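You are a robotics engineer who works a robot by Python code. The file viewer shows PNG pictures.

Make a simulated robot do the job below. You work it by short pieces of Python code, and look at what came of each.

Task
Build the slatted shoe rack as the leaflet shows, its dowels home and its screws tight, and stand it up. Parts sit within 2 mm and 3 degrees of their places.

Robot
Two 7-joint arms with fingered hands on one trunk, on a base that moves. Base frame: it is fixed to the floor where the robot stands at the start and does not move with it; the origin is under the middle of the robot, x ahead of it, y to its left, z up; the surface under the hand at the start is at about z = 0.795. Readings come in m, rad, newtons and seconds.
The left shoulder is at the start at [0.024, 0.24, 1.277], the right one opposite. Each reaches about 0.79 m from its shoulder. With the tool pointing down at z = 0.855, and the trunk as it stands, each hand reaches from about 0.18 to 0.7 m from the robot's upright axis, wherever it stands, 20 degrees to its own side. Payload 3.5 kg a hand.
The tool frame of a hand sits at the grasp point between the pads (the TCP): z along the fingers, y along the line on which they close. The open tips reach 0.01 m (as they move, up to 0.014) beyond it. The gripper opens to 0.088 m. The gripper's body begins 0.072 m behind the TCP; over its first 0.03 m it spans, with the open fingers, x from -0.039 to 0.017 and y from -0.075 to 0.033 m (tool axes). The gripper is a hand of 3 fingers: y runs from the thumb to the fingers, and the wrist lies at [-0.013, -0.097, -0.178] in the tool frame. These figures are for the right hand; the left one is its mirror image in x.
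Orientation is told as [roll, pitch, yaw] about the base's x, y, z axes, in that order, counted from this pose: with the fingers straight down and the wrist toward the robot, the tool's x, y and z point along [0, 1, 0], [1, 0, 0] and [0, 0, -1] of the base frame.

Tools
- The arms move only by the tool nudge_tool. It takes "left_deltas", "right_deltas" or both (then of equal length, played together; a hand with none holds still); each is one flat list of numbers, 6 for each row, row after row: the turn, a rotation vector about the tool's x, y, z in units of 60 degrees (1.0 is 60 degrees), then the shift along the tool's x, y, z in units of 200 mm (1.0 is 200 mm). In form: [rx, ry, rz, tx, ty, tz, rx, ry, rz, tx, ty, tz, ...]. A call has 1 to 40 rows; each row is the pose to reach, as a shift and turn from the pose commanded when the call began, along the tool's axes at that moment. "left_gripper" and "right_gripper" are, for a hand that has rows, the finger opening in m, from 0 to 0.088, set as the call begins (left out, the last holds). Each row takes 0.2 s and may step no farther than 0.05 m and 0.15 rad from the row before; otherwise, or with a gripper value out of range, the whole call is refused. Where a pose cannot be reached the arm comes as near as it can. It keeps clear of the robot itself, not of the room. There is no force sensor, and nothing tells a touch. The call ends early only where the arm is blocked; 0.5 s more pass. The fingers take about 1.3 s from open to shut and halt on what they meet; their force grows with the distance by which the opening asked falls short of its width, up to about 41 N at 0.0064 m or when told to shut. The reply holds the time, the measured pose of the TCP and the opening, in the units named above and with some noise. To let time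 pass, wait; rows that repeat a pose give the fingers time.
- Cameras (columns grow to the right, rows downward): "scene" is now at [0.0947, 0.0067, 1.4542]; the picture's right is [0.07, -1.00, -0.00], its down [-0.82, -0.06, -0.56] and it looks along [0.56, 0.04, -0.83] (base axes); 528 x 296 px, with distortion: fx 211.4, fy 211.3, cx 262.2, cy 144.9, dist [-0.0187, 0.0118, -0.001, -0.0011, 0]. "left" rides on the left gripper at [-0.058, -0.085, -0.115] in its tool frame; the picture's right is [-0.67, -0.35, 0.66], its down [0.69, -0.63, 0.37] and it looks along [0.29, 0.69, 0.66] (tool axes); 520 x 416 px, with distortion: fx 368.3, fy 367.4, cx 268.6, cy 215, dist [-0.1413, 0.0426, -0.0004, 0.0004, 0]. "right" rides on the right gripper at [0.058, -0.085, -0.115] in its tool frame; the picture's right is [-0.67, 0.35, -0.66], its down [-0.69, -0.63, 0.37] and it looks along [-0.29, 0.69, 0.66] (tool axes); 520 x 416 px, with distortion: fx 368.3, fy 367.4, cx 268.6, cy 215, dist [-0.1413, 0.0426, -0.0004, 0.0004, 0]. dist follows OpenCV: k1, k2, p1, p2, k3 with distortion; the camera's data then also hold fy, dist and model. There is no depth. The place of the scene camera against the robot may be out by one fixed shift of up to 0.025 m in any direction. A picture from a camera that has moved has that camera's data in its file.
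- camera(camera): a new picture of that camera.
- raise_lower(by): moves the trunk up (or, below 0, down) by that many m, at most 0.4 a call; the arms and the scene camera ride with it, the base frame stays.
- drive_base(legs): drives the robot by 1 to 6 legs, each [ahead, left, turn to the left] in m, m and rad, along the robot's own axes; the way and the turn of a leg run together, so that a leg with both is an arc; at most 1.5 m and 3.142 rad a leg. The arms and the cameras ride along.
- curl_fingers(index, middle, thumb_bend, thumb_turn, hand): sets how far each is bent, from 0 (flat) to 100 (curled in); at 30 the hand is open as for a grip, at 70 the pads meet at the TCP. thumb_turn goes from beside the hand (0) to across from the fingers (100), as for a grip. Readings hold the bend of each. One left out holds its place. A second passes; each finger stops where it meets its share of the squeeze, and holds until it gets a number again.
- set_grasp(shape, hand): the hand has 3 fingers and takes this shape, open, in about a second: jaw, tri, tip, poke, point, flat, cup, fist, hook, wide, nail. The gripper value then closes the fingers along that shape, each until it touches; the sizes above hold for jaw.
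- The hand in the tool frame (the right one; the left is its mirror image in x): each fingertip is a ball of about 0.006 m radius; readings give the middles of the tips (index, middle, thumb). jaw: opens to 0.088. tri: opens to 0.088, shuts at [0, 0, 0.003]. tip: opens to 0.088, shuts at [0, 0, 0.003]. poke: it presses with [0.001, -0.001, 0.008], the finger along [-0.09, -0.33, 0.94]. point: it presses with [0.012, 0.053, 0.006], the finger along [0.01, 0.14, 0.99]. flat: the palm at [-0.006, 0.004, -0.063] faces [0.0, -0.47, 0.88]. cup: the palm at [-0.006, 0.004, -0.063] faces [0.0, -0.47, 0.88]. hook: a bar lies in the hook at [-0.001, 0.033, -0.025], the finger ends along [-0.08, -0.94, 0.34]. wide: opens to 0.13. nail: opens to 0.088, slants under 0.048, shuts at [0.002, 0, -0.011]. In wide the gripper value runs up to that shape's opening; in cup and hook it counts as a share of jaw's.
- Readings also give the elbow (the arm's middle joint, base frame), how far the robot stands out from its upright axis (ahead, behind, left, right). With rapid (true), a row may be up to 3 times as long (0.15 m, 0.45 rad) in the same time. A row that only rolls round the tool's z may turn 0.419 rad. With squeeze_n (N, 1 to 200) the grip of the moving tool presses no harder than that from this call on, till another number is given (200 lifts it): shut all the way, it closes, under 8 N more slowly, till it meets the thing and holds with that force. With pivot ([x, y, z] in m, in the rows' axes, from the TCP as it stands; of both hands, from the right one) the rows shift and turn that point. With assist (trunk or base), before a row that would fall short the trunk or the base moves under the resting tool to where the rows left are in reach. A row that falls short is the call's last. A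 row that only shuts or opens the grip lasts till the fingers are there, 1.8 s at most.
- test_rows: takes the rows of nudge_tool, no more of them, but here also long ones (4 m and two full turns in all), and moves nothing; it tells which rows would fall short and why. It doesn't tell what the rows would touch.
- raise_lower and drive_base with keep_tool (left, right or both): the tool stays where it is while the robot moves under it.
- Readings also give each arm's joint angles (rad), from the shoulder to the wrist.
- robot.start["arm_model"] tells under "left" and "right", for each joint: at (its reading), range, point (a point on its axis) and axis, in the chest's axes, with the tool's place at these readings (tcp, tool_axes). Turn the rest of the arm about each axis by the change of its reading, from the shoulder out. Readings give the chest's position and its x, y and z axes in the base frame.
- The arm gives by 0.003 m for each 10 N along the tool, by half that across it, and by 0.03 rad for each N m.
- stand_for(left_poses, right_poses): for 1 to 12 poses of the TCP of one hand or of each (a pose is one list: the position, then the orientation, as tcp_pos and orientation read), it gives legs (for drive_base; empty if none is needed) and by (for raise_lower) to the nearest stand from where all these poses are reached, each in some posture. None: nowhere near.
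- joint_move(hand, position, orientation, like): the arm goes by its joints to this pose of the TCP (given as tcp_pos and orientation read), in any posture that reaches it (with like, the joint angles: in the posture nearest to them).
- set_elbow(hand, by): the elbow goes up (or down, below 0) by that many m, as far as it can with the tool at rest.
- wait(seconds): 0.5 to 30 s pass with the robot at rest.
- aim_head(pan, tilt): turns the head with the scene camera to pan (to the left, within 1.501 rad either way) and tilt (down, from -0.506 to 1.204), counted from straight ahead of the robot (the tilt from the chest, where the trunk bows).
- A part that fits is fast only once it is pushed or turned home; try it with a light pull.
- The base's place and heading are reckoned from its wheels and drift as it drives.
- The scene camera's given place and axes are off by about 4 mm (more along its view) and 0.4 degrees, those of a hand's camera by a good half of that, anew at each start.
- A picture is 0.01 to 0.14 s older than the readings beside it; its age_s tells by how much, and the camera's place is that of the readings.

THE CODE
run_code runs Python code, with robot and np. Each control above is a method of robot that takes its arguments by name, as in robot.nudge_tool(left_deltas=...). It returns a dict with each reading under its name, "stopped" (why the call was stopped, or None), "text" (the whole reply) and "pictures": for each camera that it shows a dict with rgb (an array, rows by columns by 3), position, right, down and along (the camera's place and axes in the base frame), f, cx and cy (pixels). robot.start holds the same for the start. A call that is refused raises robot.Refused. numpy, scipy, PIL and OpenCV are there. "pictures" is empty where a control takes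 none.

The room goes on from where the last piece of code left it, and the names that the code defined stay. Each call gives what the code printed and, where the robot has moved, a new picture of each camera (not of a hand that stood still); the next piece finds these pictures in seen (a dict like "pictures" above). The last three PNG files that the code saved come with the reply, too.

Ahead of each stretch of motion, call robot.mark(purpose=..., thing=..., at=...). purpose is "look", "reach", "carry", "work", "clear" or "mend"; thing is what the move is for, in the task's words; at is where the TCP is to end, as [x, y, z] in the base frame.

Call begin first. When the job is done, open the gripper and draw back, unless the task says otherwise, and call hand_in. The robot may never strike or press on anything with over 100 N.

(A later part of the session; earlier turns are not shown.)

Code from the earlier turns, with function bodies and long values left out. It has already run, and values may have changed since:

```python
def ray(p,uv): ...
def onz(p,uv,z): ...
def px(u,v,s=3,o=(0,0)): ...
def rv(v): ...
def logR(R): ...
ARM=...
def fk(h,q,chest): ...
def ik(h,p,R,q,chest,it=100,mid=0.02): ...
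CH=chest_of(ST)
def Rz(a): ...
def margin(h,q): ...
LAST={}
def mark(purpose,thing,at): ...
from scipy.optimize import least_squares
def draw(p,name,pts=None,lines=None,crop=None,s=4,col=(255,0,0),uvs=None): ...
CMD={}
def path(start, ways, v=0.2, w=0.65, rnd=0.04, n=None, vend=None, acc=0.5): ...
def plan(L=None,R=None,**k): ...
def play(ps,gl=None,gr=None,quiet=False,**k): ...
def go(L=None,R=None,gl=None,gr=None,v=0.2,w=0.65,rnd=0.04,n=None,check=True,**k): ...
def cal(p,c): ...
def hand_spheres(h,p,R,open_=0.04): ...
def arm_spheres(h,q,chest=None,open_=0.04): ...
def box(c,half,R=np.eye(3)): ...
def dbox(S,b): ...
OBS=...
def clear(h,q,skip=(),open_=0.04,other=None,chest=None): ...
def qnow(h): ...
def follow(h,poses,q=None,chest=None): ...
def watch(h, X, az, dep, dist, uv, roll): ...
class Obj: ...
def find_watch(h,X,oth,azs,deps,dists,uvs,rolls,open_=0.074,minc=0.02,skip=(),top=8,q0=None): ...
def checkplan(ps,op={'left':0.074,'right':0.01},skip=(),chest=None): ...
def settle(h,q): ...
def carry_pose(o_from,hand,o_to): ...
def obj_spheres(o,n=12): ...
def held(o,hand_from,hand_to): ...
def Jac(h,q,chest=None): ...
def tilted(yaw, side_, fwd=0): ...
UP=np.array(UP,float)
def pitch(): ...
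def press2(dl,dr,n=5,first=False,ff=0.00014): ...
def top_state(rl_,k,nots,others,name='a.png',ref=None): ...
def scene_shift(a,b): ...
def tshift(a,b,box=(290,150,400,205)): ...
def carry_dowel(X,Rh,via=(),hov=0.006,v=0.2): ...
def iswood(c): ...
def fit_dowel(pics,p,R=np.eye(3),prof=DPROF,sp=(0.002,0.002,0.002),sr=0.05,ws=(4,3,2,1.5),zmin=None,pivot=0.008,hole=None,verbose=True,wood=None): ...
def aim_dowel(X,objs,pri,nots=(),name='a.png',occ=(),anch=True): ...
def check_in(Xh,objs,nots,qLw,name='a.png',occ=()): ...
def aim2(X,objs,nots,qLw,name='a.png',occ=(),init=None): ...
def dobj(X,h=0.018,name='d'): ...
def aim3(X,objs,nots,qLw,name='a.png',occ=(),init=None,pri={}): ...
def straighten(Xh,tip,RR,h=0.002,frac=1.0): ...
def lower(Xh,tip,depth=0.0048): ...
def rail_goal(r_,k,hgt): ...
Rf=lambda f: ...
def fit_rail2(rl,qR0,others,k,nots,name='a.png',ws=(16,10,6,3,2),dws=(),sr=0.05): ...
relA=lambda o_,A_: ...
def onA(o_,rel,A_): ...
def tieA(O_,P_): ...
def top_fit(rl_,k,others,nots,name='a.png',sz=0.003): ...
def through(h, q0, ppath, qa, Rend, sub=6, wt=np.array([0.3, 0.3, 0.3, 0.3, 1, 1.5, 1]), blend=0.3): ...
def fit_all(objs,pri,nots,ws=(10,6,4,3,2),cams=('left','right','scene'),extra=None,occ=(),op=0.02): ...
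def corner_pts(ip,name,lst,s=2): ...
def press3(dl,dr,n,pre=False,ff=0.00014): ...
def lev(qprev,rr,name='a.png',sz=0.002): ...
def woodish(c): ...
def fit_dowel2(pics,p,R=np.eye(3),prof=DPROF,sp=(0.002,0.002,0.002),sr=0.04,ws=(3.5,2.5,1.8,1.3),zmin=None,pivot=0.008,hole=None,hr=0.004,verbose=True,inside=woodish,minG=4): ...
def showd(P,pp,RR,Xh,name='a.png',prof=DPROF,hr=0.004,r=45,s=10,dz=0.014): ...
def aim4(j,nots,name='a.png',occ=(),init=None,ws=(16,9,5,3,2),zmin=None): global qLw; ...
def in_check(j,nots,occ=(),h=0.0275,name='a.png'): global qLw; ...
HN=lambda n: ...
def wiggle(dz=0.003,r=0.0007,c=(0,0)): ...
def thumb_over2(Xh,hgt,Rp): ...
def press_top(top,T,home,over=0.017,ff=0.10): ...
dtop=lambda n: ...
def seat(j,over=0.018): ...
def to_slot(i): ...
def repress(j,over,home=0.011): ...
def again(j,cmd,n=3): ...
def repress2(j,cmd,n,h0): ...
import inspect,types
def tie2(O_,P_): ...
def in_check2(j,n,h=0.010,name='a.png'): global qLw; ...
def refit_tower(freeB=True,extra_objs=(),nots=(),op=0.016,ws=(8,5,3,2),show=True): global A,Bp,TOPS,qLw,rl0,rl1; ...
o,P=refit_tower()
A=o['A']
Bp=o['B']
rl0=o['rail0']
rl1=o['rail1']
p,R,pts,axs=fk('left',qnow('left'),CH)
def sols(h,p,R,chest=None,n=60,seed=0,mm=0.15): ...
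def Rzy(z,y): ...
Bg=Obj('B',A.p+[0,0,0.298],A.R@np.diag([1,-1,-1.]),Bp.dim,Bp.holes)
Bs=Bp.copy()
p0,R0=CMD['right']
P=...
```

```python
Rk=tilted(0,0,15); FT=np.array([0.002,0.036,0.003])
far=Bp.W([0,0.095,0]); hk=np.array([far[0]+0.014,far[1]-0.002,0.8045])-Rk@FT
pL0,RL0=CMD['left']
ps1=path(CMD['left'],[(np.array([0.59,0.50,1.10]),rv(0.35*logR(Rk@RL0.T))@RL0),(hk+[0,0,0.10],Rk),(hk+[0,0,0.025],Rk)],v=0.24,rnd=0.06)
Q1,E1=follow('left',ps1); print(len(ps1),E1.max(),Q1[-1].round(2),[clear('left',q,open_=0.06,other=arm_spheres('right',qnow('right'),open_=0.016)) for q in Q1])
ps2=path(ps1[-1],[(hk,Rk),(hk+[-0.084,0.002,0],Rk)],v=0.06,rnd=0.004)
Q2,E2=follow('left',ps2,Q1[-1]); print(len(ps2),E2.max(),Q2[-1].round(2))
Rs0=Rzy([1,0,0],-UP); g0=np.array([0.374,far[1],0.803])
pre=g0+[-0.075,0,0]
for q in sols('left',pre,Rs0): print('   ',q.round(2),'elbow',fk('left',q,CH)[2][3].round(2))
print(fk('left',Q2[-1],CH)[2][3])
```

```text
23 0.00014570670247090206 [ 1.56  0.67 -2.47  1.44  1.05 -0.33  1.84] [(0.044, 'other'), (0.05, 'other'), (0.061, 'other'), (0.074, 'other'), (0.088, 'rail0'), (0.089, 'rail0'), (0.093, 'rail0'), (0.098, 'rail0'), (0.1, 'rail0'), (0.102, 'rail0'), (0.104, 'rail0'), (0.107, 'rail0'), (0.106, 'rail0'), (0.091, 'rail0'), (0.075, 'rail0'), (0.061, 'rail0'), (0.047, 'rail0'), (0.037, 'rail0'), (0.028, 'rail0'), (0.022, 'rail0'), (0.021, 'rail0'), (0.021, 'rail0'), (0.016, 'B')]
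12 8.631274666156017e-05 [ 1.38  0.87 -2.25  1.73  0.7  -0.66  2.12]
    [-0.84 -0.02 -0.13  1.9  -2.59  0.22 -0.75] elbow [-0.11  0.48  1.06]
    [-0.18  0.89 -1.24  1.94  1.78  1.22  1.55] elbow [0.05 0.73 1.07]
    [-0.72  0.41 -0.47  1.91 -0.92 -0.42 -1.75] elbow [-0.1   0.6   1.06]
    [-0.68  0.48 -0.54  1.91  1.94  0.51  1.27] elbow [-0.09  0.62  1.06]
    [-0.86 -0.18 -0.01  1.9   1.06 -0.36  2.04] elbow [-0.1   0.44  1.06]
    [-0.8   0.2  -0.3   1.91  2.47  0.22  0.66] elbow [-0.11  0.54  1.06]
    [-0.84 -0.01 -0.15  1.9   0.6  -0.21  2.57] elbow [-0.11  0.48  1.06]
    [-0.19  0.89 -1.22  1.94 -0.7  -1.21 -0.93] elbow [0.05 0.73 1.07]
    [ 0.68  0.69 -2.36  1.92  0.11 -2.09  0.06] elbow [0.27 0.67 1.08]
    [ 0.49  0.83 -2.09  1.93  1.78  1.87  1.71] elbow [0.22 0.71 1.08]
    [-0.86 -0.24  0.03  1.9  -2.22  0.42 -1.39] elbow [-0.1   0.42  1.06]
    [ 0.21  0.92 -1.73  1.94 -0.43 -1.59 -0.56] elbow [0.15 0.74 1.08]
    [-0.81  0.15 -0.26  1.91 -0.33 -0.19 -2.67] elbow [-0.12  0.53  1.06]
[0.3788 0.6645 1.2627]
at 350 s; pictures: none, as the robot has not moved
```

```python
Bs=Bp.copy(); Bs.p=Bp.p+[-0.076,0.002,0]
gS=(Bs.W([0,-0.048,0]),Rzy(Bs.R[:,1],-UP)); gE=carry_pose(Bs,gS,Bg); print(gS[0],gE[0])
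from scipy.interpolate import CubicSpline
def flip_path(gS,gE,ctrl,N=36,a=0.0,ktilt=0.0):
    # ctrl: via positions; psi leads or lags theta by a
    dpsi=np.arctan2(gE[1][1,0],gE[1][0,0])-np.arctan2(gS[1][1,0],gS[1][0,0]); dpsi=(dpsi+np.pi)%(2*np.pi)-np.pi
    Pn=np.array([gS[0]]+list(ctrl)+[gE[0]]); cs=CubicSpline(np.linspace(0,1,len(Pn)),Pn,bc_type='natural'); out=[]
    for s in np.linspace(0,1,N+1)[1:]:
        R=Rz(dpsi*(s+a*s*(1-s)))@gS[1]@rv([-np.pi*s,0,0]); out.append((cs(s),R))
    return out
g1=(gS[0]+[-0.0,0.01,0.10],gS[1]); g2=(gE[0]+[0,0.05,0.05],gE[1])
for q0 in ([-0.18,0.89,-1.24,1.94,1.78,1.22,1.55],[0.49,0.83,-2.09,1.93,1.78,1.87,1.71],[-0.19,0.89,-1.22,1.94,-0.7,-1.21,-0.93],[0.21,0.92,-1.73,1.94,-0.43,-1.59,-0.56]):
    q0=ik('left',*gS,np.array(q0),CH)[0]; qa=follow('left',path(gS,[g1]),q0)[0][-1]
    for a in(-0.8,0,0.8):
        ps=flip_path(g1,g2,[np.array([0.44,0.57,1.04])],a=a); Q,E=follow('left',ps,qa)
        print(q0.round(2),a,'err',E.max().round(4),'len',np.abs(np.diff(Q,axis=0)).sum(0).round(1),'maxd',np.abs(np.diff(Q,axis=0)).max().round(2),'end',Q[-1].round(2),'mar',min(margin('left',q) for q in Q).round(2),ps[17][1][:,2].round(2))
```

```text
[0.3728 0.5267 0.8027] [0.5249 0.388  1.1013]
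[-0.02  0.88 -1.2   1.89  2.    1.14  1.51] -0.8 err 0.9377 len [4.6 3.  3.4 2.5 0.6 1.5 4.6] maxd 2.37 end [ 0.94  0.31 -2.54  0.06  2.83  2.83 -2.97] mar 0.03 [ 0.  0. -1.]
[-0.02  0.88 -1.2   1.89  2.    1.14  1.51] 0 err 0.9928 len [4.3 3.  3.8 2.5 0.6 1.4 4.2] maxd 2.59 end [ 0.94  0.31 -2.54  0.06  2.83  2.83 -2.97] mar 0.03 [ 0.  0. -1.]
[-0.02  0.88 -1.2   1.89  2.    1.14  1.51] 0.8 err 0.663 len [2.7 3.  6.2 2.5 5.9 6.1 4.6] maxd 3.17 end [ 1.07  0.36 -0.66  0.06 -1.29  2.83  0.08] mar 0.03 [ 0.  0. -1.]
[ 0.65  0.84 -2.07  1.89  2.01  1.69  1.81] -0.8 err 0.777 len [2.6 4.4 3.6 2.5 0.7 4.8 1.9] maxd 1.96 end [ 0.62  0.19 -0.31  0.06  2.83 -2.83  2.97] mar 0.03 [ 0.  0. -1.]
[ 0.65  0.84 -2.07  1.89  2.01  1.69  1.81] 0 err 0.51 len [3.6 3.8 2.6 0.8 0.7 3.8 1.9] maxd 1.76 end [-0.04 -0.01 -0.59  2.48  2.83  1.    2.97] mar 0.03 [ 0.  0. -1.]
[ 0.65  0.84 -2.07  1.89  2.01  1.69  1.81] 0.8 err 0.663 len [3.4 3.1 7.2 2.5 6.  5.9 5.1] maxd 3.17 end [ 1.07  0.36 -0.66  0.06 -1.29  2.83  0.08] mar 0.03 [ 0.  0. -1.]
[-0.04  0.87 -1.17  1.89 -0.53 -1.13 -1.04] -0.8 err 0.184 len [2.1 1.8 2.9 1.4 2.9 1.7 2. ] maxd 0.6 end [ 0.5   0.04  0.45  1.32  2.83 -2.09 -0.47] mar 0.03 [ 0.  0. -1.]
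[-0.04  0.87 -1.17  1.89 -0.53 -1.13 -1.04] 0 err 0.1121 len [1.2 1.3 1.7 1.3 2.9 1.  1. ] maxd 0.23 end [ 0.5   0.04  0.45  1.33  2.83 -2.09 -0.47] mar 0.03 [ 0.  0. -1.]
[-0.04  0.87 -1.17  1.89 -0.53 -1.13 -1.04] 0.8 err 0.044 len [0.9 1.5 1.7 1.3 2.9 1.4 1.1] maxd 0.24 end [ 0.6  -0.09  0.72  1.31  2.83 -2.39 -0.2 ] mar 0.03 [ 0.  0. -1.]
[ 0.36  0.92 -1.69  1.89 -0.32 -1.46 -0.62] -0.8 err 0.1839 len [2.5 1.9 3.5 1.4 2.9 1.6 2.4] maxd 0.6 end [ 0.5   0.04  0.45  1.32  2.83 -2.09 -0.47] mar 0.03 [ 0.  0. -1.]
[ 0.36  0.92 -1.69  1.89 -0.32 -1.46 -0.62] 0 err 0.1122 len [1.6 1.5 2.3 1.3 2.8 0.7 1.3] maxd 0.36 end [ 0.5   0.04  0.45  1.32  2.83 -2.09 -0.47] mar 0.03 [ 0.  0. -1.]
[ 0.36  0.92 -1.69  1.89 -0.32 -1.46 -0.62] 0.8 err 0.044 len [1.1 1.7 2.3 1.3 2.8 1.2 1.4] maxd 0.38 end [ 0.6  -0.09  0.72  1.31  2.83 -2.39 -0.2 ] mar 0.03 [ 0.  0. -1.]
at 350 s; pictures: none, as the robot has not moved
```

```python
sm=lambda s:s*s*(3-2*s)
def flip2(g1,g2,ctrl,D=60,sg=1,N=200,a=0.0,pw=0.8):
    az0=np.arctan2(g1[1][1,2],g1[1][0,2]); az1=np.arctan2(g2[1][1,2],g2[1][0,2])
    Pn=np.array([g1[0]]+list(ctrl)+[g2[0]]); cs=CubicSpline(np.linspace(0,1,len(Pn)),Pn,bc_type='natural'); out=[]
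    for s in np.linspace(0,1,N+1):
        R=Rz(az0+(az1-az0)*(s+a*s*(1-s)))@rv([0,np.radians(D)*np.sin(np.pi*s),0])@Rz(-az0)@g1[1]@rv([0,0,sg*np.pi*(0.75*sm(s)+0.25*s)]); out.append((cs(s),R))
    return out
def resamp(ps,v=0.2,w=0.65,acc=0.5,n=None):
    k=v/w; d=[max(np.linalg.norm(b[0]-a[0]),k*np.linalg.norm(logR(b[1]@a[1].T)),1e-9) for a,b in zip(ps,ps[1:])]; cs=np.r_[0,np.cumsum(d)]; L=cs[-1]
    ta=min(acc,np.sqrt(L*acc/v)); T=L/(v*ta/acc)+ta; N=n or max(1,int(np.ceil(T/0.2))); f=ta/T; out=[]
    for j in range(1,N+1):
        t=j/N; s=(t*t/(2*f) if t<f else (1-f-(1-t)**2/(2*f) if t>1-f else t-f/2))/(1-f)*L
        i=int(np.clip(np.searchsorted(cs,s)-1,0,len(d)-1)); x=min(1,(s-cs[i])/d[i]); a,b=ps[i],ps[i+1]
        out.append((a[0]+x*(b[0]-a[0]),rv(x*logR(b[1]@a[1].T))@a[1]))
    return out
def heldclear(o,hf,ps,skip=()):
    out=[]
    for pz in ps:
        S=obj_spheres(held(o,hf,pz)); d={k:dbox(S,b).min() for k,b in OBS.items() if k not in skip}; k=min(d,key=d.get); out.append((int(d[k]*1e3),k[:2]))
    return out
g1=(gS[0]+[-0.02,0.01,0.08],gS[1]); g2=(gE[0]+[0,0.07,0.045],gE[1])
for q0 in ([-0.18,0.89,-1.24,1.94,1.78,1.22,1.55],[0.49,0.83,-2.09,1.93,1.78,1.87,1.71],[-0.19,0.89,-1.22,1.94,-0.7,-1.21,-0.93]):
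    q0=ik('left',*gS,np.array(q0),CH)[0]; qa=follow('left',path(gS,[g1]),q0)[0][-1]
    for sg in(1,-1):
      for D in(40,60):
        ps=resamp(flip2(g1,g2,[np.array([0.42,0.57,1.03])],D=D,sg=sg),w=0.7); Q,E=follow('left',ps,qa)
        if E.max()<0.01: print(q0.round(2),sg,D,len(ps),'len',np.abs(np.diff(Q,axis=0)).sum(0).round(1),'maxd',np.abs(np.diff(Q,axis=0)).max().round(2),'end',Q[-1].round(2),'mar',min(margin('left',q) for q in Q).round(2),'gx',max(abs(R[2,0]) for p,R in ps).round(2),min(heldclear(Bs,gS,ps,('B',))))
```

```text
at 350 s; pictures: none, as the robot has not moved
```

```python
q0=ik('left',*gS,np.array([-0.18,0.89,-1.24,1.94,1.78,1.22,1.55]),CH)[0]; qa=follow('left',path(gS,[g1]),q0)[0][-1]; print(qa.round(2))
for sg in(1,-1):
    ps=resamp(flip2(g1,g2,[np.array([0.42,0.57,1.03])],D=50,sg=sg),w=0.7); Q,E=follow('left',ps,qa)
    for (p,R),q,e in list(zip(ps,Q,E))[::2]: print(sg,p.round(2),R[:,2].round(2),R[:,1].round(2),q.round(2),round(e,3))
qe=ik('left',*g2,np.array([0.95,0.83,-1.45,1.22,0.04,1.86,0.18]),CH)[0]
for t in np.linspace(0,1,11):
    p,R,_,_=fk('left',qa+t*(qe-qa),CH); print(round(t,1),p.round(2),R[:,2].round(2),R[:,1].round(2),round(R[2,0],2))
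```

```text
[-0.08  1.07 -1.16  2.23  2.03  1.29  1.34]
1 [0.35 0.54 0.89] [ 1.   -0.02 -0.02] [-0.02  0.01 -1.  ] [-0.07  1.09 -1.16  2.26  2.07  1.29  1.32] 0.0
1 [0.36 0.55 0.9 ] [ 0.98 -0.11 -0.19] [-0.18  0.11 -0.98] [ 0.06  1.24 -1.18  2.39  2.4   1.3   1.11] 0.0
1 [0.37 0.56 0.93] [ 0.91 -0.21 -0.36] [-0.29  0.3  -0.91] [ 0.08  1.32 -1.02  2.48  2.75  1.37  0.7 ] 0.0
1 [0.38 0.56 0.94] [ 0.82 -0.28 -0.49] [-0.3   0.52 -0.8 ] [-0.43  0.18 -0.01  2.48  2.64  1.86 -1.16] 0.004
1 [0.38 0.57 0.96] [ 0.74 -0.33 -0.59] [-0.22  0.71 -0.67] [-0.33  0.2   0.    2.48  2.49  2.03 -1.49] 0.011
1 [0.39 0.57 0.98] [ 0.65 -0.37 -0.66] [-0.06  0.85 -0.53] [-0.27  0.24  0.    2.48  2.44  2.07 -1.75] 0.017
1 [0.4  0.57 0.99] [ 0.58 -0.39 -0.71] [ 0.15  0.91 -0.38] [-0.25  0.33  0.    2.48  2.52  1.99 -1.9 ] 0.023
1 [0.41 0.57 1.01] [ 0.52 -0.42 -0.75] [ 0.37  0.9  -0.24] [-0.26  0.49  0.    2.48  2.71  1.8  -1.94] 0.026
1 [0.41 0.57 1.02] [ 0.47 -0.44 -0.76] [ 0.59  0.8  -0.1 ] [-0.3   0.49  0.07  2.48  2.83  1.6  -2.14] 0.027
1 [0.42 0.57 1.03] [ 0.43 -0.48 -0.77] [0.77 0.64 0.03] [-0.12 -0.01  0.31  2.48  2.83  1.78 -2.97] 0.034
1 [0.43 0.56 1.05] [ 0.4  -0.52 -0.76] [0.89 0.43 0.17] [-0.07  0.11  0.17  2.48  2.83  1.74 -2.97] 0.07
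1 [0.44 0.56 1.06] [ 0.37 -0.57 -0.73] [0.93 0.2  0.31] [-0.04  0.18  0.03  2.48  2.83  1.65 -2.97] 0.112
1 [0.45 0.55 1.07] [ 0.34 -0.64 -0.69] [ 0.89 -0.01  0.45] [-0.01  0.23 -0.11  2.48  2.83  1.51 -2.97] 0.157
1 [0.46 0.54 1.08] [ 0.31 -0.71 -0.63] [ 0.78 -0.19  0.6 ] [-0.25  1.27 -0.1   2.13  2.8  -0.31 -1.03] 0.0
1 [0.47 0.52 1.1 ] [ 0.26 -0.8  -0.55] [ 0.6  -0.31  0.74] [-0.1   1.09 -0.09  1.97  2.83 -0.69 -1.02] 0.0
1 [0.49 0.51 1.11] [ 0.2  -0.88 -0.43] [ 0.39 -0.33  0.86] [ 0.05  0.84 -0.03  1.78  2.83 -1.11 -0.93] 0.0
1 [0.5  0.49 1.12] [ 0.11 -0.95 -0.28] [ 0.18 -0.26  0.95] [ 0.23  0.5   0.14  1.58  2.83 -1.59 -0.74] 0.0
1 [0.52 0.47 1.14] [-0.01 -1.   -0.09] [ 0.03 -0.09  1.  ] [ 0.54 -0.01  0.7   1.37  2.83 -2.38 -0.18] 0.013
1 [0.52 0.46 1.15] [-0.06 -1.   -0.  ] [ 0. -0.  1.] [ 0.58 -0.06  0.71  1.29  2.83 -2.38 -0.22] 0.036
-1 [0.35 0.54 0.89] [ 1.   -0.02 -0.02] [-0.02 -0.01 -1.  ] [-0.07  1.09 -1.16  2.26  2.08  1.28  1.34] 0.0
-1 [0.36 0.55 0.9 ] [ 0.97 -0.11 -0.19] [-0.2  -0.07 -0.98] [ 0.06  1.31 -1.17  2.39  2.47  1.1   1.36] 0.0
-1 [0.37 0.56 0.93] [ 0.89 -0.23 -0.39] [-0.43 -0.16 -0.89] [ 0.88  1.56 -1.9   2.44  2.83  0.74  1.71] 0.0
-1 [0.38 0.57 0.95] [ 0.78 -0.31 -0.55] [-0.62 -0.27 -0.74] [ 1.55  1.53 -2.54  2.32  2.83  0.25  2.27] 0.021
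-1 [0.39 0.57 0.98] [ 0.65 -0.36 -0.66] [-0.75 -0.39 -0.53] [ 1.72  1.59 -2.54  2.16  2.7  -0.37  2.97] 0.02
-1 [0.4  0.57 1.  ] [ 0.54 -0.41 -0.73] [-0.8  -0.53 -0.3 ] [ 1.72  1.66 -2.54  2.17  2.83 -0.46  2.97] 0.057
-1 [0.42 0.57 1.02] [ 0.46 -0.45 -0.76] [-0.75 -0.66 -0.06] [ 1.68  1.77 -2.54  2.3   2.83 -0.37  2.97] 0.125
-1 [0.43 0.56 1.05] [ 0.4  -0.52 -0.75] [-0.64 -0.75  0.18] [ 1.63  1.91 -2.54  2.44  2.83 -0.25  2.97] 0.222
-1 [0.45 0.55 1.07] [ 0.35 -0.62 -0.7 ] [-0.51 -0.76  0.41] [ 2.58  2.33 -2.54  2.48  2.83 -0.19  2.97] 0.538
-1 [0.46 0.53 1.09] [ 0.3  -0.74 -0.61] [-0.37 -0.68  0.64] [ 2.7   2.54 -2.54  2.48  2.83  0.05  2.97] 0.626
-1 [0.48 0.51 1.1 ] [ 0.22 -0.85 -0.47] [-0.24 -0.52  0.82] [ 2.94  2.54 -2.54  2.48  2.83 -0.21  2.97] 0.749
-1 [0.5  0.49 1.12] [ 0.12 -0.95 -0.29] [-0.13 -0.31  0.94] [ 2.94  2.54 -2.54  2.48  2.83  1.27  2.97] 0.776
-1 [0.52 0.47 1.14] [-0.01 -1.   -0.09] [-0.03 -0.09  1.  ] [ 2.94  2.54 -2.54  2.48  2.83  1.55  2.97] 0.829
-1 [0.52 0.46 1.15] [-0.06 -1.   -0.  ] [-0. -0.  1.] [ 2.94  2.54 -2.54  2.48  2.83  1.57  2.97] 0.855
0.0 [0.35 0.54 0.88] [ 1. -0. -0.] [-0. -0. -1.] 0.0
0.1 [0.4  0.55 0.91] [ 0.97 -0.11  0.21] [ 0.23  0.22 -0.95] -0.24
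0.2 [0.44 0.55 0.95] [ 0.89 -0.24  0.38] [ 0.45  0.41 -0.79] -0.48
0.3 [0.47 0.55 0.99] [ 0.78 -0.39  0.5 ] [ 0.63  0.54 -0.56] -0.66
0.4 [0.49 0.54 1.03] [ 0.63 -0.53  0.56] [ 0.75  0.61 -0.26] -0.78
0.5 [0.51 0.52 1.06] [ 0.48 -0.67  0.57] [0.79 0.61 0.05] -0.82
0.6 [0.52 0.51 1.09] [ 0.32 -0.79  0.53] [0.75 0.55 0.36] -0.77
0.7 [0.52 0.49 1.11] [ 0.19 -0.88  0.44] [0.63 0.45 0.63] -0.64
0.8 [0.52 0.47 1.13] [ 0.07 -0.95  0.31] [0.46 0.31 0.83] -0.45
0.9 [0.52 0.46 1.14] [-0.01 -0.99  0.16] [0.24 0.16 0.96] -0.23
1.0 [0.52 0.46 1.15] [-0.06 -1.   -0.  ] [ 0. -0.  1.] -0.0
at 350 s; pictures: none, as the robot has not moved
```

```python
import time
BS_loc=(obj_spheres(Bs,n=7)[:,:3]-gS[0])@gS[1]
def jopt(h,qa,qe,cost,M=3,n=16,x0=None,nfev=40):
    S=np.linspace(0,1,n+1); Bm=np.array([np.sin(np.pi*(m+1)*S) for m in range(M)]).T
    def QQ(x,S=S): return qa+np.outer(S,qe-qa)+np.array([np.sin(np.pi*(m+1)*S) for m in range(M)]).T@x.reshape(M,7)
    def f(x):
        Q=QQ(x); dq=np.diff(Q,axis=0); r=[dq.ravel()*np.sqrt(n)*0.6]; prev=None
        for i,q in enumerate(Q):
            p,R,pts,axs=fk(h,q,CH)
            if prev is not None: r.append(logR(R@prev[1].T)*np.sqrt(n)*0.6); r.append((p-prev[0])*np.sqrt(n)*2)
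            prev=(p,R)
            if i<n:
                nv=np.linalg.svd(Jac(h,(q+Q[i+1])/2))[2][-1]; r.append([abs(nv@dq[i])*np.sqrt(n)*3])
            r.append(np.maximum(0,0.3-np.minimum(q-ARM[h]['rng'][:,0],ARM[h]['rng'][:,1]-q))*5)
            r.append(cost(i/n,q,p,R))
        return np.concatenate(r)
    s=least_squares(f,np.zeros(7*M) if x0 is None else x0,max_nfev=nfev,diff_step=None,x_scale=0.3)
    return [fk(h,q,CH)[:2] for q in QQ(s.x,np.linspace(0,1,121))],QQ(s.x),s
def costB(s,q,p,R):
    S=np.c_[p+BS_loc@R.T,np.full(len(BS_loc),0.012)]
    return np.r_[[max(0,0.04-dbox(S,OBS[k]).min())*60 for k in('table','rail0','tray','E','A')],R[2,0]*1.6,R[2,0]**3*3]
g1=(gS[0]+[0.0,0.012,0.06],gS[1]); g2=(gE[0]+[0,0.05,0.055],gE[1])
q0=ik('left',*gS,np.array([-0.18,0.89,-1.24,1.94,1.78,1.22,1.55]),CH)[0]; qa=follow('left',path(gS,[g1]),q0)[0][-1]
qe=ik('left',*g2,np.array([0.95,0.83,-1.45,1.22,0.04,1.86,0.18]),CH)[0]
t0=time.time(); fp,Qf,s=jopt('left',qa,qe,costB,nfev=25); print(time.time()-t0,s.cost)
ps=resamp(fp,w=0.7); Q,E=follow('left',ps,qa); hc=heldclear(Bs,gS,ps,('B',))
for (p,R),q,e,c in list(zip(ps,Q,E,hc)): print(p.round(2),R[:,2].round(2),R[:,1].round(2),round(R[2,0],2),q.round(2),round(e,3),c)
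```

```text
9.600294589996338 7.00116791627997
[0.38 0.54 0.87] [1.   0.01 0.01] [ 0.01  0.   -1.  ] -0.0 [-0.02  1.02 -1.15  2.14  2.08  1.25  1.37] 0.0 (33, 'ra')
[0.4  0.54 0.88] [1.   0.05 0.03] [ 0.03  0.02 -1.  ] -0.02 [ 0.02  1.   -1.13  2.13  2.11  1.29  1.33] 0.0 (39, 'ra')
[0.43 0.55 0.89] [0.99 0.11 0.07] [ 0.07  0.04 -1.  ] -0.03 [ 0.08  0.97 -1.08  2.12  2.15  1.37  1.26] 0.0 (39, 'tr')
[0.47 0.55 0.91] [0.98 0.17 0.11] [ 0.1   0.06 -0.99] -0.04 [ 0.14  0.93 -1.03  2.11  2.19  1.46  1.19] 0.0 (43, 'ra')
[0.5  0.55 0.94] [0.96 0.23 0.14] [ 0.13  0.08 -0.99] -0.05 [ 0.22  0.89 -0.99  2.09  2.21  1.55  1.11] 0.0 (37, 'ra')
[0.53 0.55 0.96] [0.94 0.29 0.18] [ 0.16  0.1  -0.98] -0.05 [ 0.3   0.84 -0.95  2.06  2.21  1.65  1.03] 0.0 (38, 'ra')
[0.56 0.55 0.99] [0.91 0.34 0.23] [ 0.19  0.13 -0.97] -0.05 [ 0.38  0.79 -0.92  2.01  2.18  1.75  0.95] 0.0 (54, 'ra')
[0.58 0.55 1.02] [0.87 0.4  0.29] [ 0.24  0.17 -0.96] -0.06 [ 0.46  0.72 -0.89  1.95  2.12  1.84  0.88] 0.0 (42, 'E')
[0.6  0.54 1.05] [0.82 0.44 0.37] [ 0.29  0.23 -0.93] -0.06 [ 0.55  0.66 -0.88  1.87  2.03  1.94  0.81] 0.0 (65, 'E')
[0.62 0.53 1.08] [0.75 0.46 0.47] [ 0.35  0.31 -0.88] -0.07 [ 0.63  0.6  -0.89  1.78  1.9   2.01  0.76] 0.0 (96, 'E')
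[0.64 0.53 1.11] [0.68 0.46 0.57] [ 0.41  0.41 -0.81] -0.09 [ 0.7   0.55 -0.9   1.69  1.76  2.07  0.71] 0.0 (122, 'wa')
[0.64 0.52 1.14] [0.6  0.43 0.67] [ 0.46  0.5  -0.73] -0.1 [ 0.75  0.52 -0.91  1.62  1.63  2.1   0.67] 0.0 (122, 'wa')
[0.65 0.51 1.17] [0.53 0.37 0.76] [ 0.5   0.59 -0.64] -0.13 [ 0.79  0.5  -0.92  1.55  1.51  2.11  0.64] 0.0 (127, 'wa')
[0.65 0.5  1.19] [0.46 0.3  0.84] [ 0.53  0.67 -0.53] -0.15 [ 0.82  0.48 -0.94  1.49  1.39  2.11  0.62] 0.0 (134, 'wa')
[0.64 0.49 1.21] [0.39 0.21 0.9 ] [ 0.54  0.73 -0.41] -0.17 [ 0.84  0.48 -0.96  1.45  1.29  2.11  0.59] 0.0 (144, 'wa')
[0.64 0.48 1.23] [0.32 0.11 0.94] [ 0.55  0.79 -0.28] -0.19 [ 0.86  0.48 -0.97  1.4   1.19  2.1   0.57] 0.0 (154, 'wa')
[0.63 0.47 1.24] [0.26 0.01 0.96] [ 0.54  0.83 -0.15] -0.21 [ 0.88  0.49 -0.99  1.37  1.09  2.08  0.55] 0.0 (159, 'ra')
[0.63 0.47 1.25] [ 0.21 -0.11  0.97] [ 0.52  0.85 -0.02] -0.23 [ 0.89  0.51 -1.01  1.34  1.    2.07  0.53] 0.0 (161, 'ra')
[0.62 0.46 1.26] [ 0.16 -0.22  0.96] [0.5  0.86 0.11] -0.24 [ 0.9   0.53 -1.03  1.32  0.91  2.05  0.51] 0.0 (162, 'ra')
[0.62 0.45 1.26] [ 0.11 -0.33  0.94] [0.46 0.85 0.25] -0.25 [ 0.91  0.56 -1.05  1.3   0.83  2.02  0.49] 0.0 (162, 'ra')
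[0.61 0.44 1.27] [ 0.08 -0.44  0.89] [0.43 0.82 0.37] -0.25 [ 0.91  0.59 -1.07  1.29  0.75  2.    0.47] 0.0 (160, 'ra')
[0.6  0.43 1.26] [ 0.04 -0.55  0.83] [0.38 0.78 0.49] -0.24 [ 0.92  0.62 -1.1   1.28  0.67  1.98  0.45] 0.0 (156, 'ra')
[0.59 0.42 1.26] [ 0.02 -0.65  0.76] [0.33 0.72 0.61] -0.23 [ 0.92  0.66 -1.12  1.28  0.59  1.96  0.44] 0.0 (149, 'ra')
[0.58 0.42 1.25] [-0.   -0.74  0.67] [0.29 0.65 0.71] -0.21 [ 0.92  0.7  -1.14  1.28  0.51  1.93  0.42] 0.0 (141, 'ra')
[0.58 0.42 1.24] [-0.02 -0.82  0.58] [0.23 0.56 0.8 ] -0.18 [ 0.92  0.75 -1.17  1.28  0.42  1.91  0.41] 0.0 (131, 'ra')
[0.57 0.42 1.23] [-0.03 -0.88  0.47] [0.18 0.45 0.87] -0.15 [ 0.92  0.8  -1.19  1.29  0.34  1.89  0.39] 0.0 (119, 'ra')
[0.56 0.42 1.21] [-0.05 -0.94  0.35] [0.13 0.34 0.93] -0.11 [ 0.92  0.85 -1.22  1.3   0.26  1.87  0.38] 0.0 (106, 'ra')
[0.55 0.42 1.19] [-0.05 -0.97  0.22] [0.08 0.22 0.97] -0.07 [ 0.92  0.9  -1.25  1.31  0.17  1.86  0.37] 0.0 (91, 'ra')
[0.53 0.43 1.17] [-0.06 -0.99  0.1 ] [0.04 0.1  0.99] -0.03 [ 0.91  0.96 -1.27  1.32  0.08  1.84  0.35] 0.0 (71, 'ra')
[0.53 0.44 1.16] [-0.06 -1.    0.03] [0.01 0.03 1.  ] -0.01 [ 0.91  0.99 -1.29  1.33  0.03  1.83  0.35] 0.0 (57, 'ra')
[0.52 0.44 1.16] [-0.06 -1.   -0.  ] [ 0. -0.  1.] -0.0 [ 0.91  1.   -1.3   1.33  0.01  1.83  0.34] 0.0 (52, 'ra')
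at 350 s; pictures: none, as the robot has not moved
```

```python
o,P=refit_tower(show=False); qS=P[2]
r_=ray(qS,px(415,207,3))[0]; X=qS['position']+r_*(0.91-qS['position'][0])/r_[0]; print('shelf back right',X)
for uv in((360,278),(0,278),(352,240)): print(onz(qS,px(*uv,3),X[2]))
for uv in((375,673),(620,673),(800,672),(1260,668),(493,353),(800,352)): print('table',onz(qS,px(*uv,3),0.7945))
draw(qS,'a.png',crop=(100,50,260,250),s=6)
```

```text
n 1041 rms px 0.33
  A p [0.5226 0.3394 0.8033] z-axis [0. 0. 1.] x-axis [ 0.9985 -0.0549  0.    ] dim [170. 190.  18.] | d [ 0.5 -0.7  0.   0.   0.   4. ] sd [0.3 0.4 0.  0.  0.  1.8 0.  0.  0. ]
  rail0 p [0.4894 0.3874 0.9527] z-axis [-0.9984  0.0571 -0.    ] x-axis [-0.0571 -0.9984  0.0004] dim [ 57.8 279.9  17.9] | d [ 0.4 -0.8  0.4  0.1  0.7  4. ] sd [0.3 0.4 0.2 0.9 0.9 1.9 0.  0.  0. ]
  rail1 p [0.4845 0.296  0.9521] z-axis [-0.9985  0.0555  0.0004] x-axis [-0.0555 -0.9984  0.0042] dim [ 57.8 280.   18. ] | d [ 0.6 -0.9 -0.4 -0.7 -1.4  4.1] sd [0.3 0.4 0.2 0.9 0.9 1.8 0.  0.  0. ]
  B p [0.4971 0.5247 0.8027] z-axis [0. 0. 1.] x-axis [-0.0012 -1.      0.    ] dim [170. 190.  18.] | d [0.3 0.1 0.  0.  0.  0.5] sd [0.3 0.4 0.  0.  0.  2.8 0.  0.  0. ]
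  cam left [ 2.5  2.7  4.7  1.8 -2.2 -3.5]
  cam right [-1.6 -3.2  2.3 -6.2  0.5  6.4]
  cam scene [-12.6  -1.6   5.4  -0.9  14.8   2.7]
shelf back right [0.91   0.7102 1.0115]
[[0.7684 0.7204 1.0115]]
[[0.7657 1.0973 1.0115]]
[[0.8399 0.7586 1.0115]]
table [[0.4114 0.6724 0.7945]]
table [[0.4091 0.4249 0.7945]]
table [[0.4079 0.2421 0.7945]]
table [[ 0.4039 -0.2355  0.7945]]
table [[0.8775 0.6805 0.7945]]
table [[0.8773 0.2287 0.7945]]
at 350 s; pictures: a.png
```

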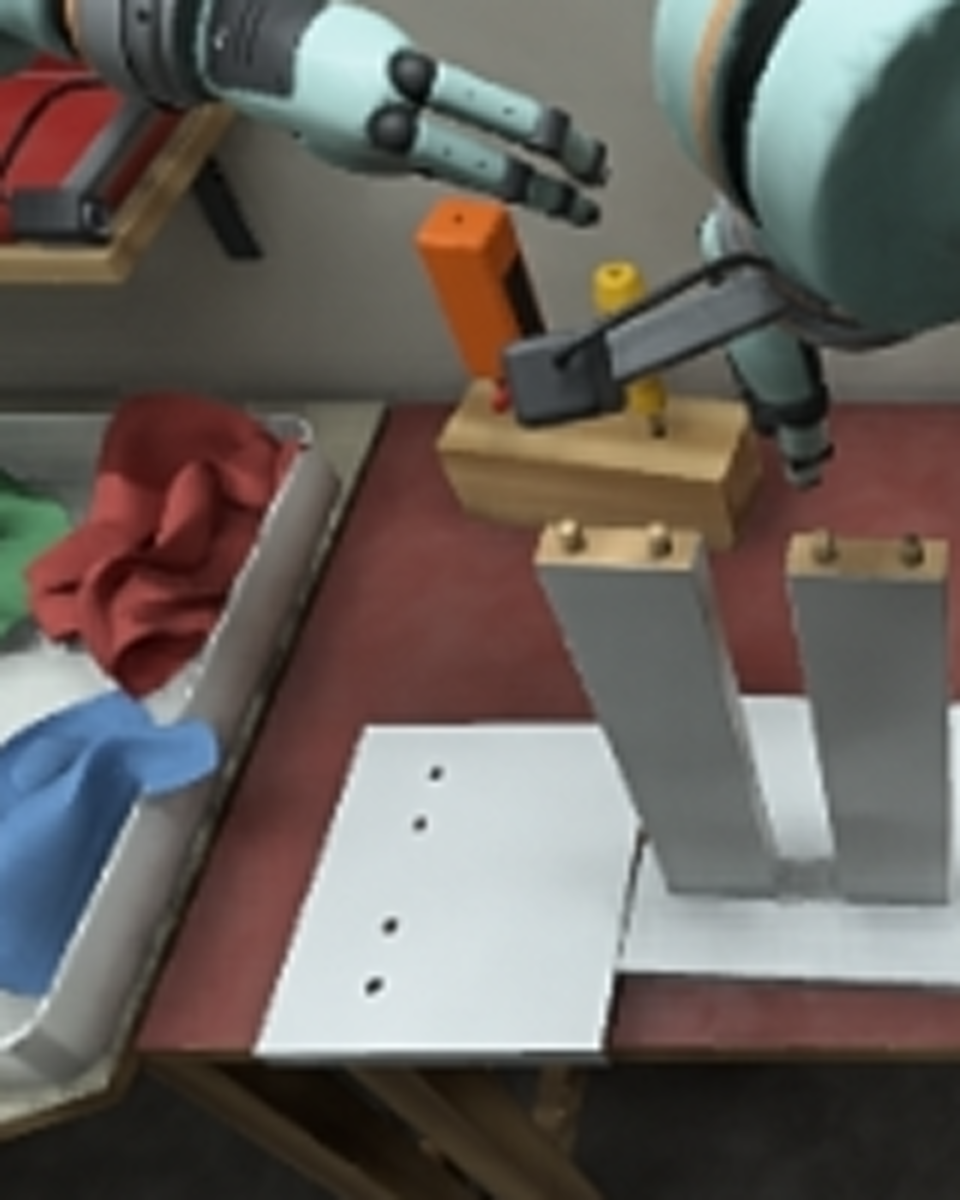

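```python
A=o['A']; Bp=o['B']; rl0=o['rail0']; rl1=o['rail1']
TOPS=[k.W([x,0.14,0]) for k in(rl0,rl1) for x in(-0.016,0.016)]
for k in(A,Bp,rl0,rl1): OBS[k.name]=k.box()
qLw=P[0]; settle('left',P[0]); settle('right',P[1])
OBS['shelf']=box([0.84,1.0,1.03],[0.085,0.295,0.07]); OBS['table']=box([0.648,0.215,0.775],[0.24,0.46,0.02])
Bg=Obj('B',A.p+[0,0,0.298],A.R@np.diag([1,-1,-1.]),Bp.dim,Bp.holes)
Xm=np.mean(TOPS,axis=0)+[0,0,0.01]
Bh=Bg.copy(); Bh.p=Bg.p+[0,0,0.02]
oth=[np.r_[obj_spheres(Bg),obj_spheres(Bh),arm_spheres('left',qe,open_=0.02)]]
res=find_watch('right',Xm,oth,azs=(10,30,50,70),deps=(-15,-5),dists=(0.17,0.21),uvs=((130,130),(150,300),(260,90)),rolls=(-90,-60,-30,0,30,60,90),open_=0.016,minc=0.025,top=14)
```

```text
left true-cmd mm [-3.1 -0.9  1.6] mrad [-6.3  3.4 -1.6]
right true-cmd mm [-0.  -1.   0.7] mrad [ 4.8  2.5 -4. ]
Traceback (most recent call last):
  File "code198", line 10, in <module>
    res=find_watch('right',Xm,oth,azs=(10,30,50,70),deps=(-15,-5),dists=(0.17,0.21),uvs=((130,130),(150,300),(260,90)),rolls=(-90,-60,-30,0,30,60,90),open_=0.016,minc=0.025,top=14)
  File "code39", line 9, in find_watch
    p,R=watch(h,X,az,dep,dist,uv,roll); q,e=ik(h,p,R,q0,CH,40)
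        ~~~~~^^^^^^^^^^^^^^^^^^^^^^^^^
  File "code31", line 33, in watch
    R=rv(d*roll)@axes(d,D)@axes(dt,[0,0,1]).T
                 ~~~~^^^^^
  File "code6", line 8, in axes
    z=np.array(z,float); z/=np.linalg.norm(z); y=np.array(y,float); y-=z*(y@z); y/=np.linalg.norm(y); return np.stack([np.cross(y,z),y,z],1)
                                                                          ~^~
ValueError: matmul: Input operand 0 does not have enough dimensions (has 0, gufunc core with signature (n?,k),(k,m?)->(n?,m?) requires 1)
at 350 s; pictures: none, as the robot has not moved
```

```python
D=np.array([0,0,-1.])
import dis,builtins
def gl(code):
    s={i.argval for i in dis.get_instructions(code) if i.opname=='LOAD_GLOBAL'}
    for c in code.co_consts:
        if isinstance(c,types.CodeType): s|=gl(c)
    return s
used={}
for k,v in list(globals().items()):
    if isinstance(v,types.FunctionType) and v.__code__.co_filename.startswith('code'):
        for n_ in gl(v.__code__): used.setdefault(n_,[]).append(k)
print({k:type(globals().get(k)).__name__ for k in used if not hasattr(builtins,k) and not isinstance(globals().get(k),(types.FunctionType,types.ModuleType))})
res=find_watch('right',Xm,oth,azs=(10,30,50,70),deps=(-15,-5),dists=(0.17,0.21),uvs=((130,130),(150,300),(260,90)),rolls=(-90,-60,-30,0,30,60,90),open_=0.016,minc=0.025,top=14)
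```

```text
{'robot': 'Robot', 'Rot': 'type', 'R_DOWN': 'ndarray', 'ARM': 'dict', 'CH': 'tuple', 'M2': 'ndarray', 'FT': 'ndarray', 'R2': 'dict', 't2': 'ndarray', 'h': 'str', 'RW': 'ndarray', 'LOG': 'list', 'LAST': 'dict', 'CMD': 'dict', 'RD': 'ndarray', 'XT': 'dict', 'PIC': 'dict', 'OB': 'list', 'C': 'dict', 'OBS': 'dict', 'D': 'ndarray', 'DR2': 'ndarray', 'NZ2': 'dict', 'R0': 'ndarray', 'dR': 'ndarray', 'UP': 'ndarray', 'DPROF': 'list', 'holder': 'Obj', 'Rg': 'ndarray', 'GR': 'ndarray', 'slat': 'Obj', 'TIP': 'ndarray', 'TH_': 'ndarray', 'Obj': 'type', 'rail': 'Obj', 'Rt': 'list', 'A': 'Obj', 'B_': 'list', 'RB': 'dict', 'pL': 'list', 'pe': 'ndarray', 'Bp': 'Obj', 'm0': 'ndarray', 'N01': 'list', 'mL': 'ndarray', 'RL': 'ndarray', 'rl': 'Obj', 'allp': 'list', 'TB': 'ndarray', 'IB': 'ndarray', 'XI': 'NoneType', 'tR': 'ndarray', 'tL': 'ndarray', 'RLp': 'ndarray', 'offL': 'ndarray', 'pit0': 'float64', 'offR': 'ndarray', 'RRp': 'ndarray', 'rl0': 'Obj', 'rel0': 'tuple', 'N3': 'set', 'qS0': 'dict', 'dz': 'ndarray', 'rl1': 'Obj', 'TOPS': 'list', 'qLw': 'dict', 'dws': 'list', 'Rp': 'ndarray', 'P': 'list', 'rel1': 'tuple', 'block': 'Obj', 'S6': 'list', 'CubicSpline': 'type', 'BS_loc': 'ndarray'}
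(30, -5, 0.21, (260, 90), 90) [0.401  0.3506 1.0384] [0.02 1.   0.05] [ 0.06  0.36 -0.86  1.99 -0.39 -0.08  2.19] (0.034, 'rail1')
at 350 s; pictures: none, as the robot has not moved
```

```python
print(used['FT'],used['h'],used['R0'],used['P'],used['pe'])
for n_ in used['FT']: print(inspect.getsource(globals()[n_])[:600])
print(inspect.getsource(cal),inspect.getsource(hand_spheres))
res=find_watch('right',Xm,oth,azs=(30,60,90,110),deps=(-8,0),dists=(0.22,0.26),uvs=((100,100),(100,250),(260,70)),rolls=(-150,-120,-90,-60,-30,0,30,60,90,120),open_=0.016,minc=0.02,top=14)
```

```text
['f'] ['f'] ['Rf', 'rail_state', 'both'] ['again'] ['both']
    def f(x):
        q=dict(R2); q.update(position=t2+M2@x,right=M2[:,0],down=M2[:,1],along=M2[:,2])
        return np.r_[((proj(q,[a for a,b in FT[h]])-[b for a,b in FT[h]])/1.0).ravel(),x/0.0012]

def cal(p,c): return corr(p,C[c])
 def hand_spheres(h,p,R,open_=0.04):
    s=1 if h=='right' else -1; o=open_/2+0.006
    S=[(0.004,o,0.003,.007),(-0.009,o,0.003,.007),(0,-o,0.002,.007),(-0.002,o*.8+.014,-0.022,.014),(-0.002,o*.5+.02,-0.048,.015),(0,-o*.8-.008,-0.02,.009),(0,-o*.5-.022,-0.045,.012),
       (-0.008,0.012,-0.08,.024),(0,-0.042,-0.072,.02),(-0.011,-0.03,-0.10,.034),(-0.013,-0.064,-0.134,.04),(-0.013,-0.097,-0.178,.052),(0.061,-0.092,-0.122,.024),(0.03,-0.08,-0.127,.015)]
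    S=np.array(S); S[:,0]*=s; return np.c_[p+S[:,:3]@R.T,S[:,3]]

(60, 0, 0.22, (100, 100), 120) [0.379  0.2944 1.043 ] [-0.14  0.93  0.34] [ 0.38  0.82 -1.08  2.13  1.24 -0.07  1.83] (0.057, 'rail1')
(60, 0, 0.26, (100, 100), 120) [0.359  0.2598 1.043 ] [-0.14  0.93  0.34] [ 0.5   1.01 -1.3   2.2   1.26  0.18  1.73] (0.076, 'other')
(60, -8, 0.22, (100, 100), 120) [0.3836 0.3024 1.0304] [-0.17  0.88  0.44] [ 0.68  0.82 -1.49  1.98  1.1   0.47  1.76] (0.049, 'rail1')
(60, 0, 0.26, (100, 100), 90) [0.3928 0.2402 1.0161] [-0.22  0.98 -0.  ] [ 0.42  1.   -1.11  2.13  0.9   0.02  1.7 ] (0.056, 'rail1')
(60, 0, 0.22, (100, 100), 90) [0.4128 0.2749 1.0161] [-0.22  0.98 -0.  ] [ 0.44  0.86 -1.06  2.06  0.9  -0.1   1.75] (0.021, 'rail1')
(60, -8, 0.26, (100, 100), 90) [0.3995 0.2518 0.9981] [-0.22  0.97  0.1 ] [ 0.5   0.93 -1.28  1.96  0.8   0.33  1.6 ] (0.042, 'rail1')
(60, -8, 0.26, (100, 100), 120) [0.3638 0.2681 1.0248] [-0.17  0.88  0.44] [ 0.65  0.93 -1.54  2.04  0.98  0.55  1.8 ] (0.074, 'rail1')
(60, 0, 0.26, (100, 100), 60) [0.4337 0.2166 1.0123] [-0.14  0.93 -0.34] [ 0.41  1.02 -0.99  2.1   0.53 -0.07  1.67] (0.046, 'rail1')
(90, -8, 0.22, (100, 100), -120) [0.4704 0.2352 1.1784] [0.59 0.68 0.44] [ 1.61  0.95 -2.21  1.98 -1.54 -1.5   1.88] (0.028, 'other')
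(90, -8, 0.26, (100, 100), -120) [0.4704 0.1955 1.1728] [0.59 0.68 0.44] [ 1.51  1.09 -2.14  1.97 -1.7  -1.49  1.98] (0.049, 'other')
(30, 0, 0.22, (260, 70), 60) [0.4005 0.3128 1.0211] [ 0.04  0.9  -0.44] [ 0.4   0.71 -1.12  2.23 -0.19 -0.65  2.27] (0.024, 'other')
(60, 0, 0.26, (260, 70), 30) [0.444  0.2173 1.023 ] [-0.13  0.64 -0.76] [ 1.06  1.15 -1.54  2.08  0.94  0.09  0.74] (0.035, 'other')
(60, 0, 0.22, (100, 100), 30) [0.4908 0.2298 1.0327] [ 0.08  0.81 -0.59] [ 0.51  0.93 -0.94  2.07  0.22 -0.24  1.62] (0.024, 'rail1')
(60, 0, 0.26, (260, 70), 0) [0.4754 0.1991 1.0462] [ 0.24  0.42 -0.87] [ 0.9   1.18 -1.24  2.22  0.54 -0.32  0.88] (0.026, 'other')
at 350 s; pictures: none, as the robot has not moved
```

```python
res=find_watch('right',Xm,oth,azs=(45,55,65),deps=(-6,-10),dists=(0.25,0.27),uvs=((260,60),(200,70),(320,60)),rolls=(-15,0,15,30),open_=0.016,minc=0.028,top=14)
```

```text
(45, -6, 0.27, (320, 60), 30) [0.4004 0.2402 0.9998] [-0.01  0.65 -0.76] [ 0.58  1.04 -1.17  2.25  0.21 -0.31  1.38] (0.039, 'other')
(55, -6, 0.27, (320, 60), 15) [0.4374 0.2134 1.0056] [ 0.07  0.52 -0.85] [ 0.82  1.13 -1.3   2.18  0.51 -0.19  0.92] (0.038, 'other')
(55, -6, 0.27, (320, 60), 0) [0.4533 0.2008 1.0169] [ 0.27  0.38 -0.89] [ 0.82  1.15 -1.27  2.26  0.33 -0.41  1.01] (0.034, 'other')
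(55, -6, 0.27, (320, 60), 30) [0.4194 0.2267 0.9998] [-0.12  0.64 -0.76] [ 0.89  1.11 -1.44  2.1   0.68  0.05  0.85] (0.039, 'rail1')
(55, -6, 0.27, (260, 60), 30) [0.4318 0.2192 1.0054] [-0.05  0.7  -0.71] [ 0.65  1.09 -1.19  2.11  0.4  -0.03  1.15] (0.042, 'rail1')
(45, -10, 0.27, (320, 60), 30) [0.4057 0.2455 0.9908] [ 0.03  0.68 -0.73] [ 0.51  0.99 -1.14  2.19  0.04 -0.22  1.42] (0.042, 'rail1')
(45, -6, 0.25, (200, 70), 30) [0.435  0.2348 1.0137] [ 0.17  0.75 -0.64] [ 0.4   0.95 -1.03  2.23 -0.26 -0.44  1.93] (0.031, 'rail1')
(55, -10, 0.27, (320, 60), 0) [0.4569 0.206  1.0077] [ 0.3   0.43 -0.85] [ 0.75  1.12 -1.24  2.21  0.12 -0.34  1.1 ] (0.037, 'other')
(65, -6, 0.25, (200, 70), 15) [0.491  0.2145 1.0263] [ 0.09  0.69 -0.72] [ 0.78  1.07 -1.21  1.98  0.4   0.09  0.99] (0.034, 'rail1')
(55, -10, 0.27, (320, 60), 15) [0.4415 0.2192 0.9965] [ 0.1   0.56 -0.82] [ 0.74  1.09 -1.26  2.13  0.3  -0.12  1.  ] (0.035, 'rail1')
(55, -6, 0.27, (260, 60), 15) [0.4481 0.2066 1.0147] [ 0.13  0.59 -0.8 ] [ 0.64  1.12 -1.13  2.19  0.22 -0.2   1.21] (0.044, 'other')
(65, -6, 0.27, (200, 70), 30) [0.4664 0.2055 1.0116] [-0.09  0.76 -0.64] [ 0.88  1.12 -1.42  1.94  0.6   0.31  0.95] (0.044, 'rail1')
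(65, -6, 0.27, (260, 60), 0) [0.4874 0.1932 1.0289] [ 0.24  0.51 -0.83] [ 0.88  1.17 -1.29  2.08  0.41 -0.03  0.79] (0.041, 'other')
(65, -6, 0.27, (260, 60), 15) [0.4722 0.2019 1.0147] [ 0.03  0.6  -0.8 ] [ 1.03  1.15 -1.52  2.    0.65  0.18  0.71] (0.045, 'other')
at 350 s; pictures: none, as the robot has not moved
```

```python
pRw,RRw=watch('right',Xm,55,-6,0.27,(260,60),15)
far=Bp.W([0,0.095,0]); FTk=np.array([0.002,0.036,0.003]); hk=np.array([far[0]+0.014,far[1]-0.002,0.8045])-Rk@FTk
pL0,RL0=CMD['left']; pR0,RR0=CMD['right']
ps=plan(L=[(np.array([0.59,0.50,1.10]),rv(0.35*logR(Rk@RL0.T))@RL0),(hk+[0,0.004,0.10],Rk),(hk+[0,0,0.025],Rk)],
        R=[(np.array([0.475,0.21,1.145]),rv(0.25*logR(RRw@RR0.T))@RR0),(pRw,RRw)],v=0.24,rnd=0.06)
checkplan(ps,op={'left':0.06,'right':0.016})
mark('reach','second side',hk); play(ps,gl=0.06)
o,P=refit_tower(op=0.05)
```

```text
left ik err 0.0001 max dq [0.15 0.1  0.23 0.09 0.39 0.13 0.25] end [ 1.56  0.67 -2.46  1.44  1.06 -0.34  1.83] [(40, 'ot'), (53, 'ot'), (72, 'ot'), (89, 'ra'), (87, 'ra'), (88, 'ra'), (92, 'ra'), (98, 'ra'), (100, 'ra'), (102, 'ra'), (104, 'ra'), (108, 'ra'), (108, 'ra'), (93, 'ra'), (79, 'ra'), (64, 'ra'), (51, 'ra'), (41, 'ra'), (32, 'ra'), (27, 'ra'), (24, 'ra'), (23, 'ra'), (16, 'B')]
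right ik err 0.0002 max dq [0.08 0.08 0.03 0.07 0.09 0.12 0.06] end [ 0.59  1.1  -1.07  2.18  0.43 -0.22  0.98] [(40, 'ra'), (40, 'ra'), (40, 'ra'), (40, 'ra'), (40, 'ra'), (42, 'ra'), (43, 'ra'), (46, 'ra'), (49, 'ra'), (49, 'ra'), (47, 'ra'), (43, 'ra'), (41, 'ra'), (41, 'ra'), (41, 'ra'), (42, 'ra'), (43, 'ra'), (44, 'ra'), (44, 'ra'), (45, 'ra'), (46, 'ra'), (46, 'ra'), (46, 'ra')]
every row is in reach
left n 23 at [0.5735 0.5253 0.8461] err mm [1.3 4.7 4.4] rot [-0.004 -0.001 -0.004] grip 0.0595 q [ 1.5   0.77 -2.31  1.45  1.15 -0.44  1.65]
right n 23 at [0.4474 0.2076 1.0144] err mm [-0.7  0.9 -0.3] rot [0.003 0.003 0.004] grip 0.0137 q [ 0.58  1.1  -1.06  2.19  0.45 -0.22  0.96]
["left joints allow a turn about the tool's z of: [1.396, -1.745]", "right joints allow a turn about the tool's z of: [1.92, -4.538]"]
n 1196 rms px 0.26
  A p [0.5234 0.34   0.8033] z-axis [0. 0. 1.] x-axis [ 0.9989 -0.0469  0.    ] dim [170. 190.  18.] | d [0.8 0.6 0.  0.  0.  7.9] sd [0.4 0.4 0.  0.  0.  1.6 0.  0.  0. ]
  rail0 p [0.4903 0.3878 0.9518] z-axis [-0.9988  0.0493  0.0017] x-axis [-0.0493 -0.9988  0.0028] dim [ 57.8 279.9  17.9] | d [ 0.9  0.4 -0.9 -2.2  1.8  7.8] sd [0.4 0.5 0.2 1.1 0.9 1.9 0.  0.  0. ]
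  rail1 p [0.4858 0.296  0.9519] z-axis [-0.9989  0.0469  0.001 ] x-axis [-0.0469 -0.9989  0.0037] dim [ 57.8 280.   18. ] | d [ 1.4 -0.  -0.2  0.5  0.5  8.6] sd [0.5 0.5 0.2 1.  0.9 1.9 0.  0.  0. ]
  B p [0.4964 0.5247 0.8027] z-axis [0. 0. 1.] x-axis [ 0.0005 -1.      0.    ] dim [170. 190.  18.] | d [-0.7  0.   0.   0.   0.   1.7] sd [0.4 0.5 0.  0.  0.  1.5 0.  0.  0. ]
  cam left [ 0.2  1.6  2.2  7.3 -2.   1.1]
  cam right [ 0.2 -3.2  3.6 -7.6 -1.3  2.6]
  cam scene [-11.7  -2.3   5.1  -1.3  13.2   0.9]
at 356 s; pictures: scene, right, left, a.png, b.png, c.png
```

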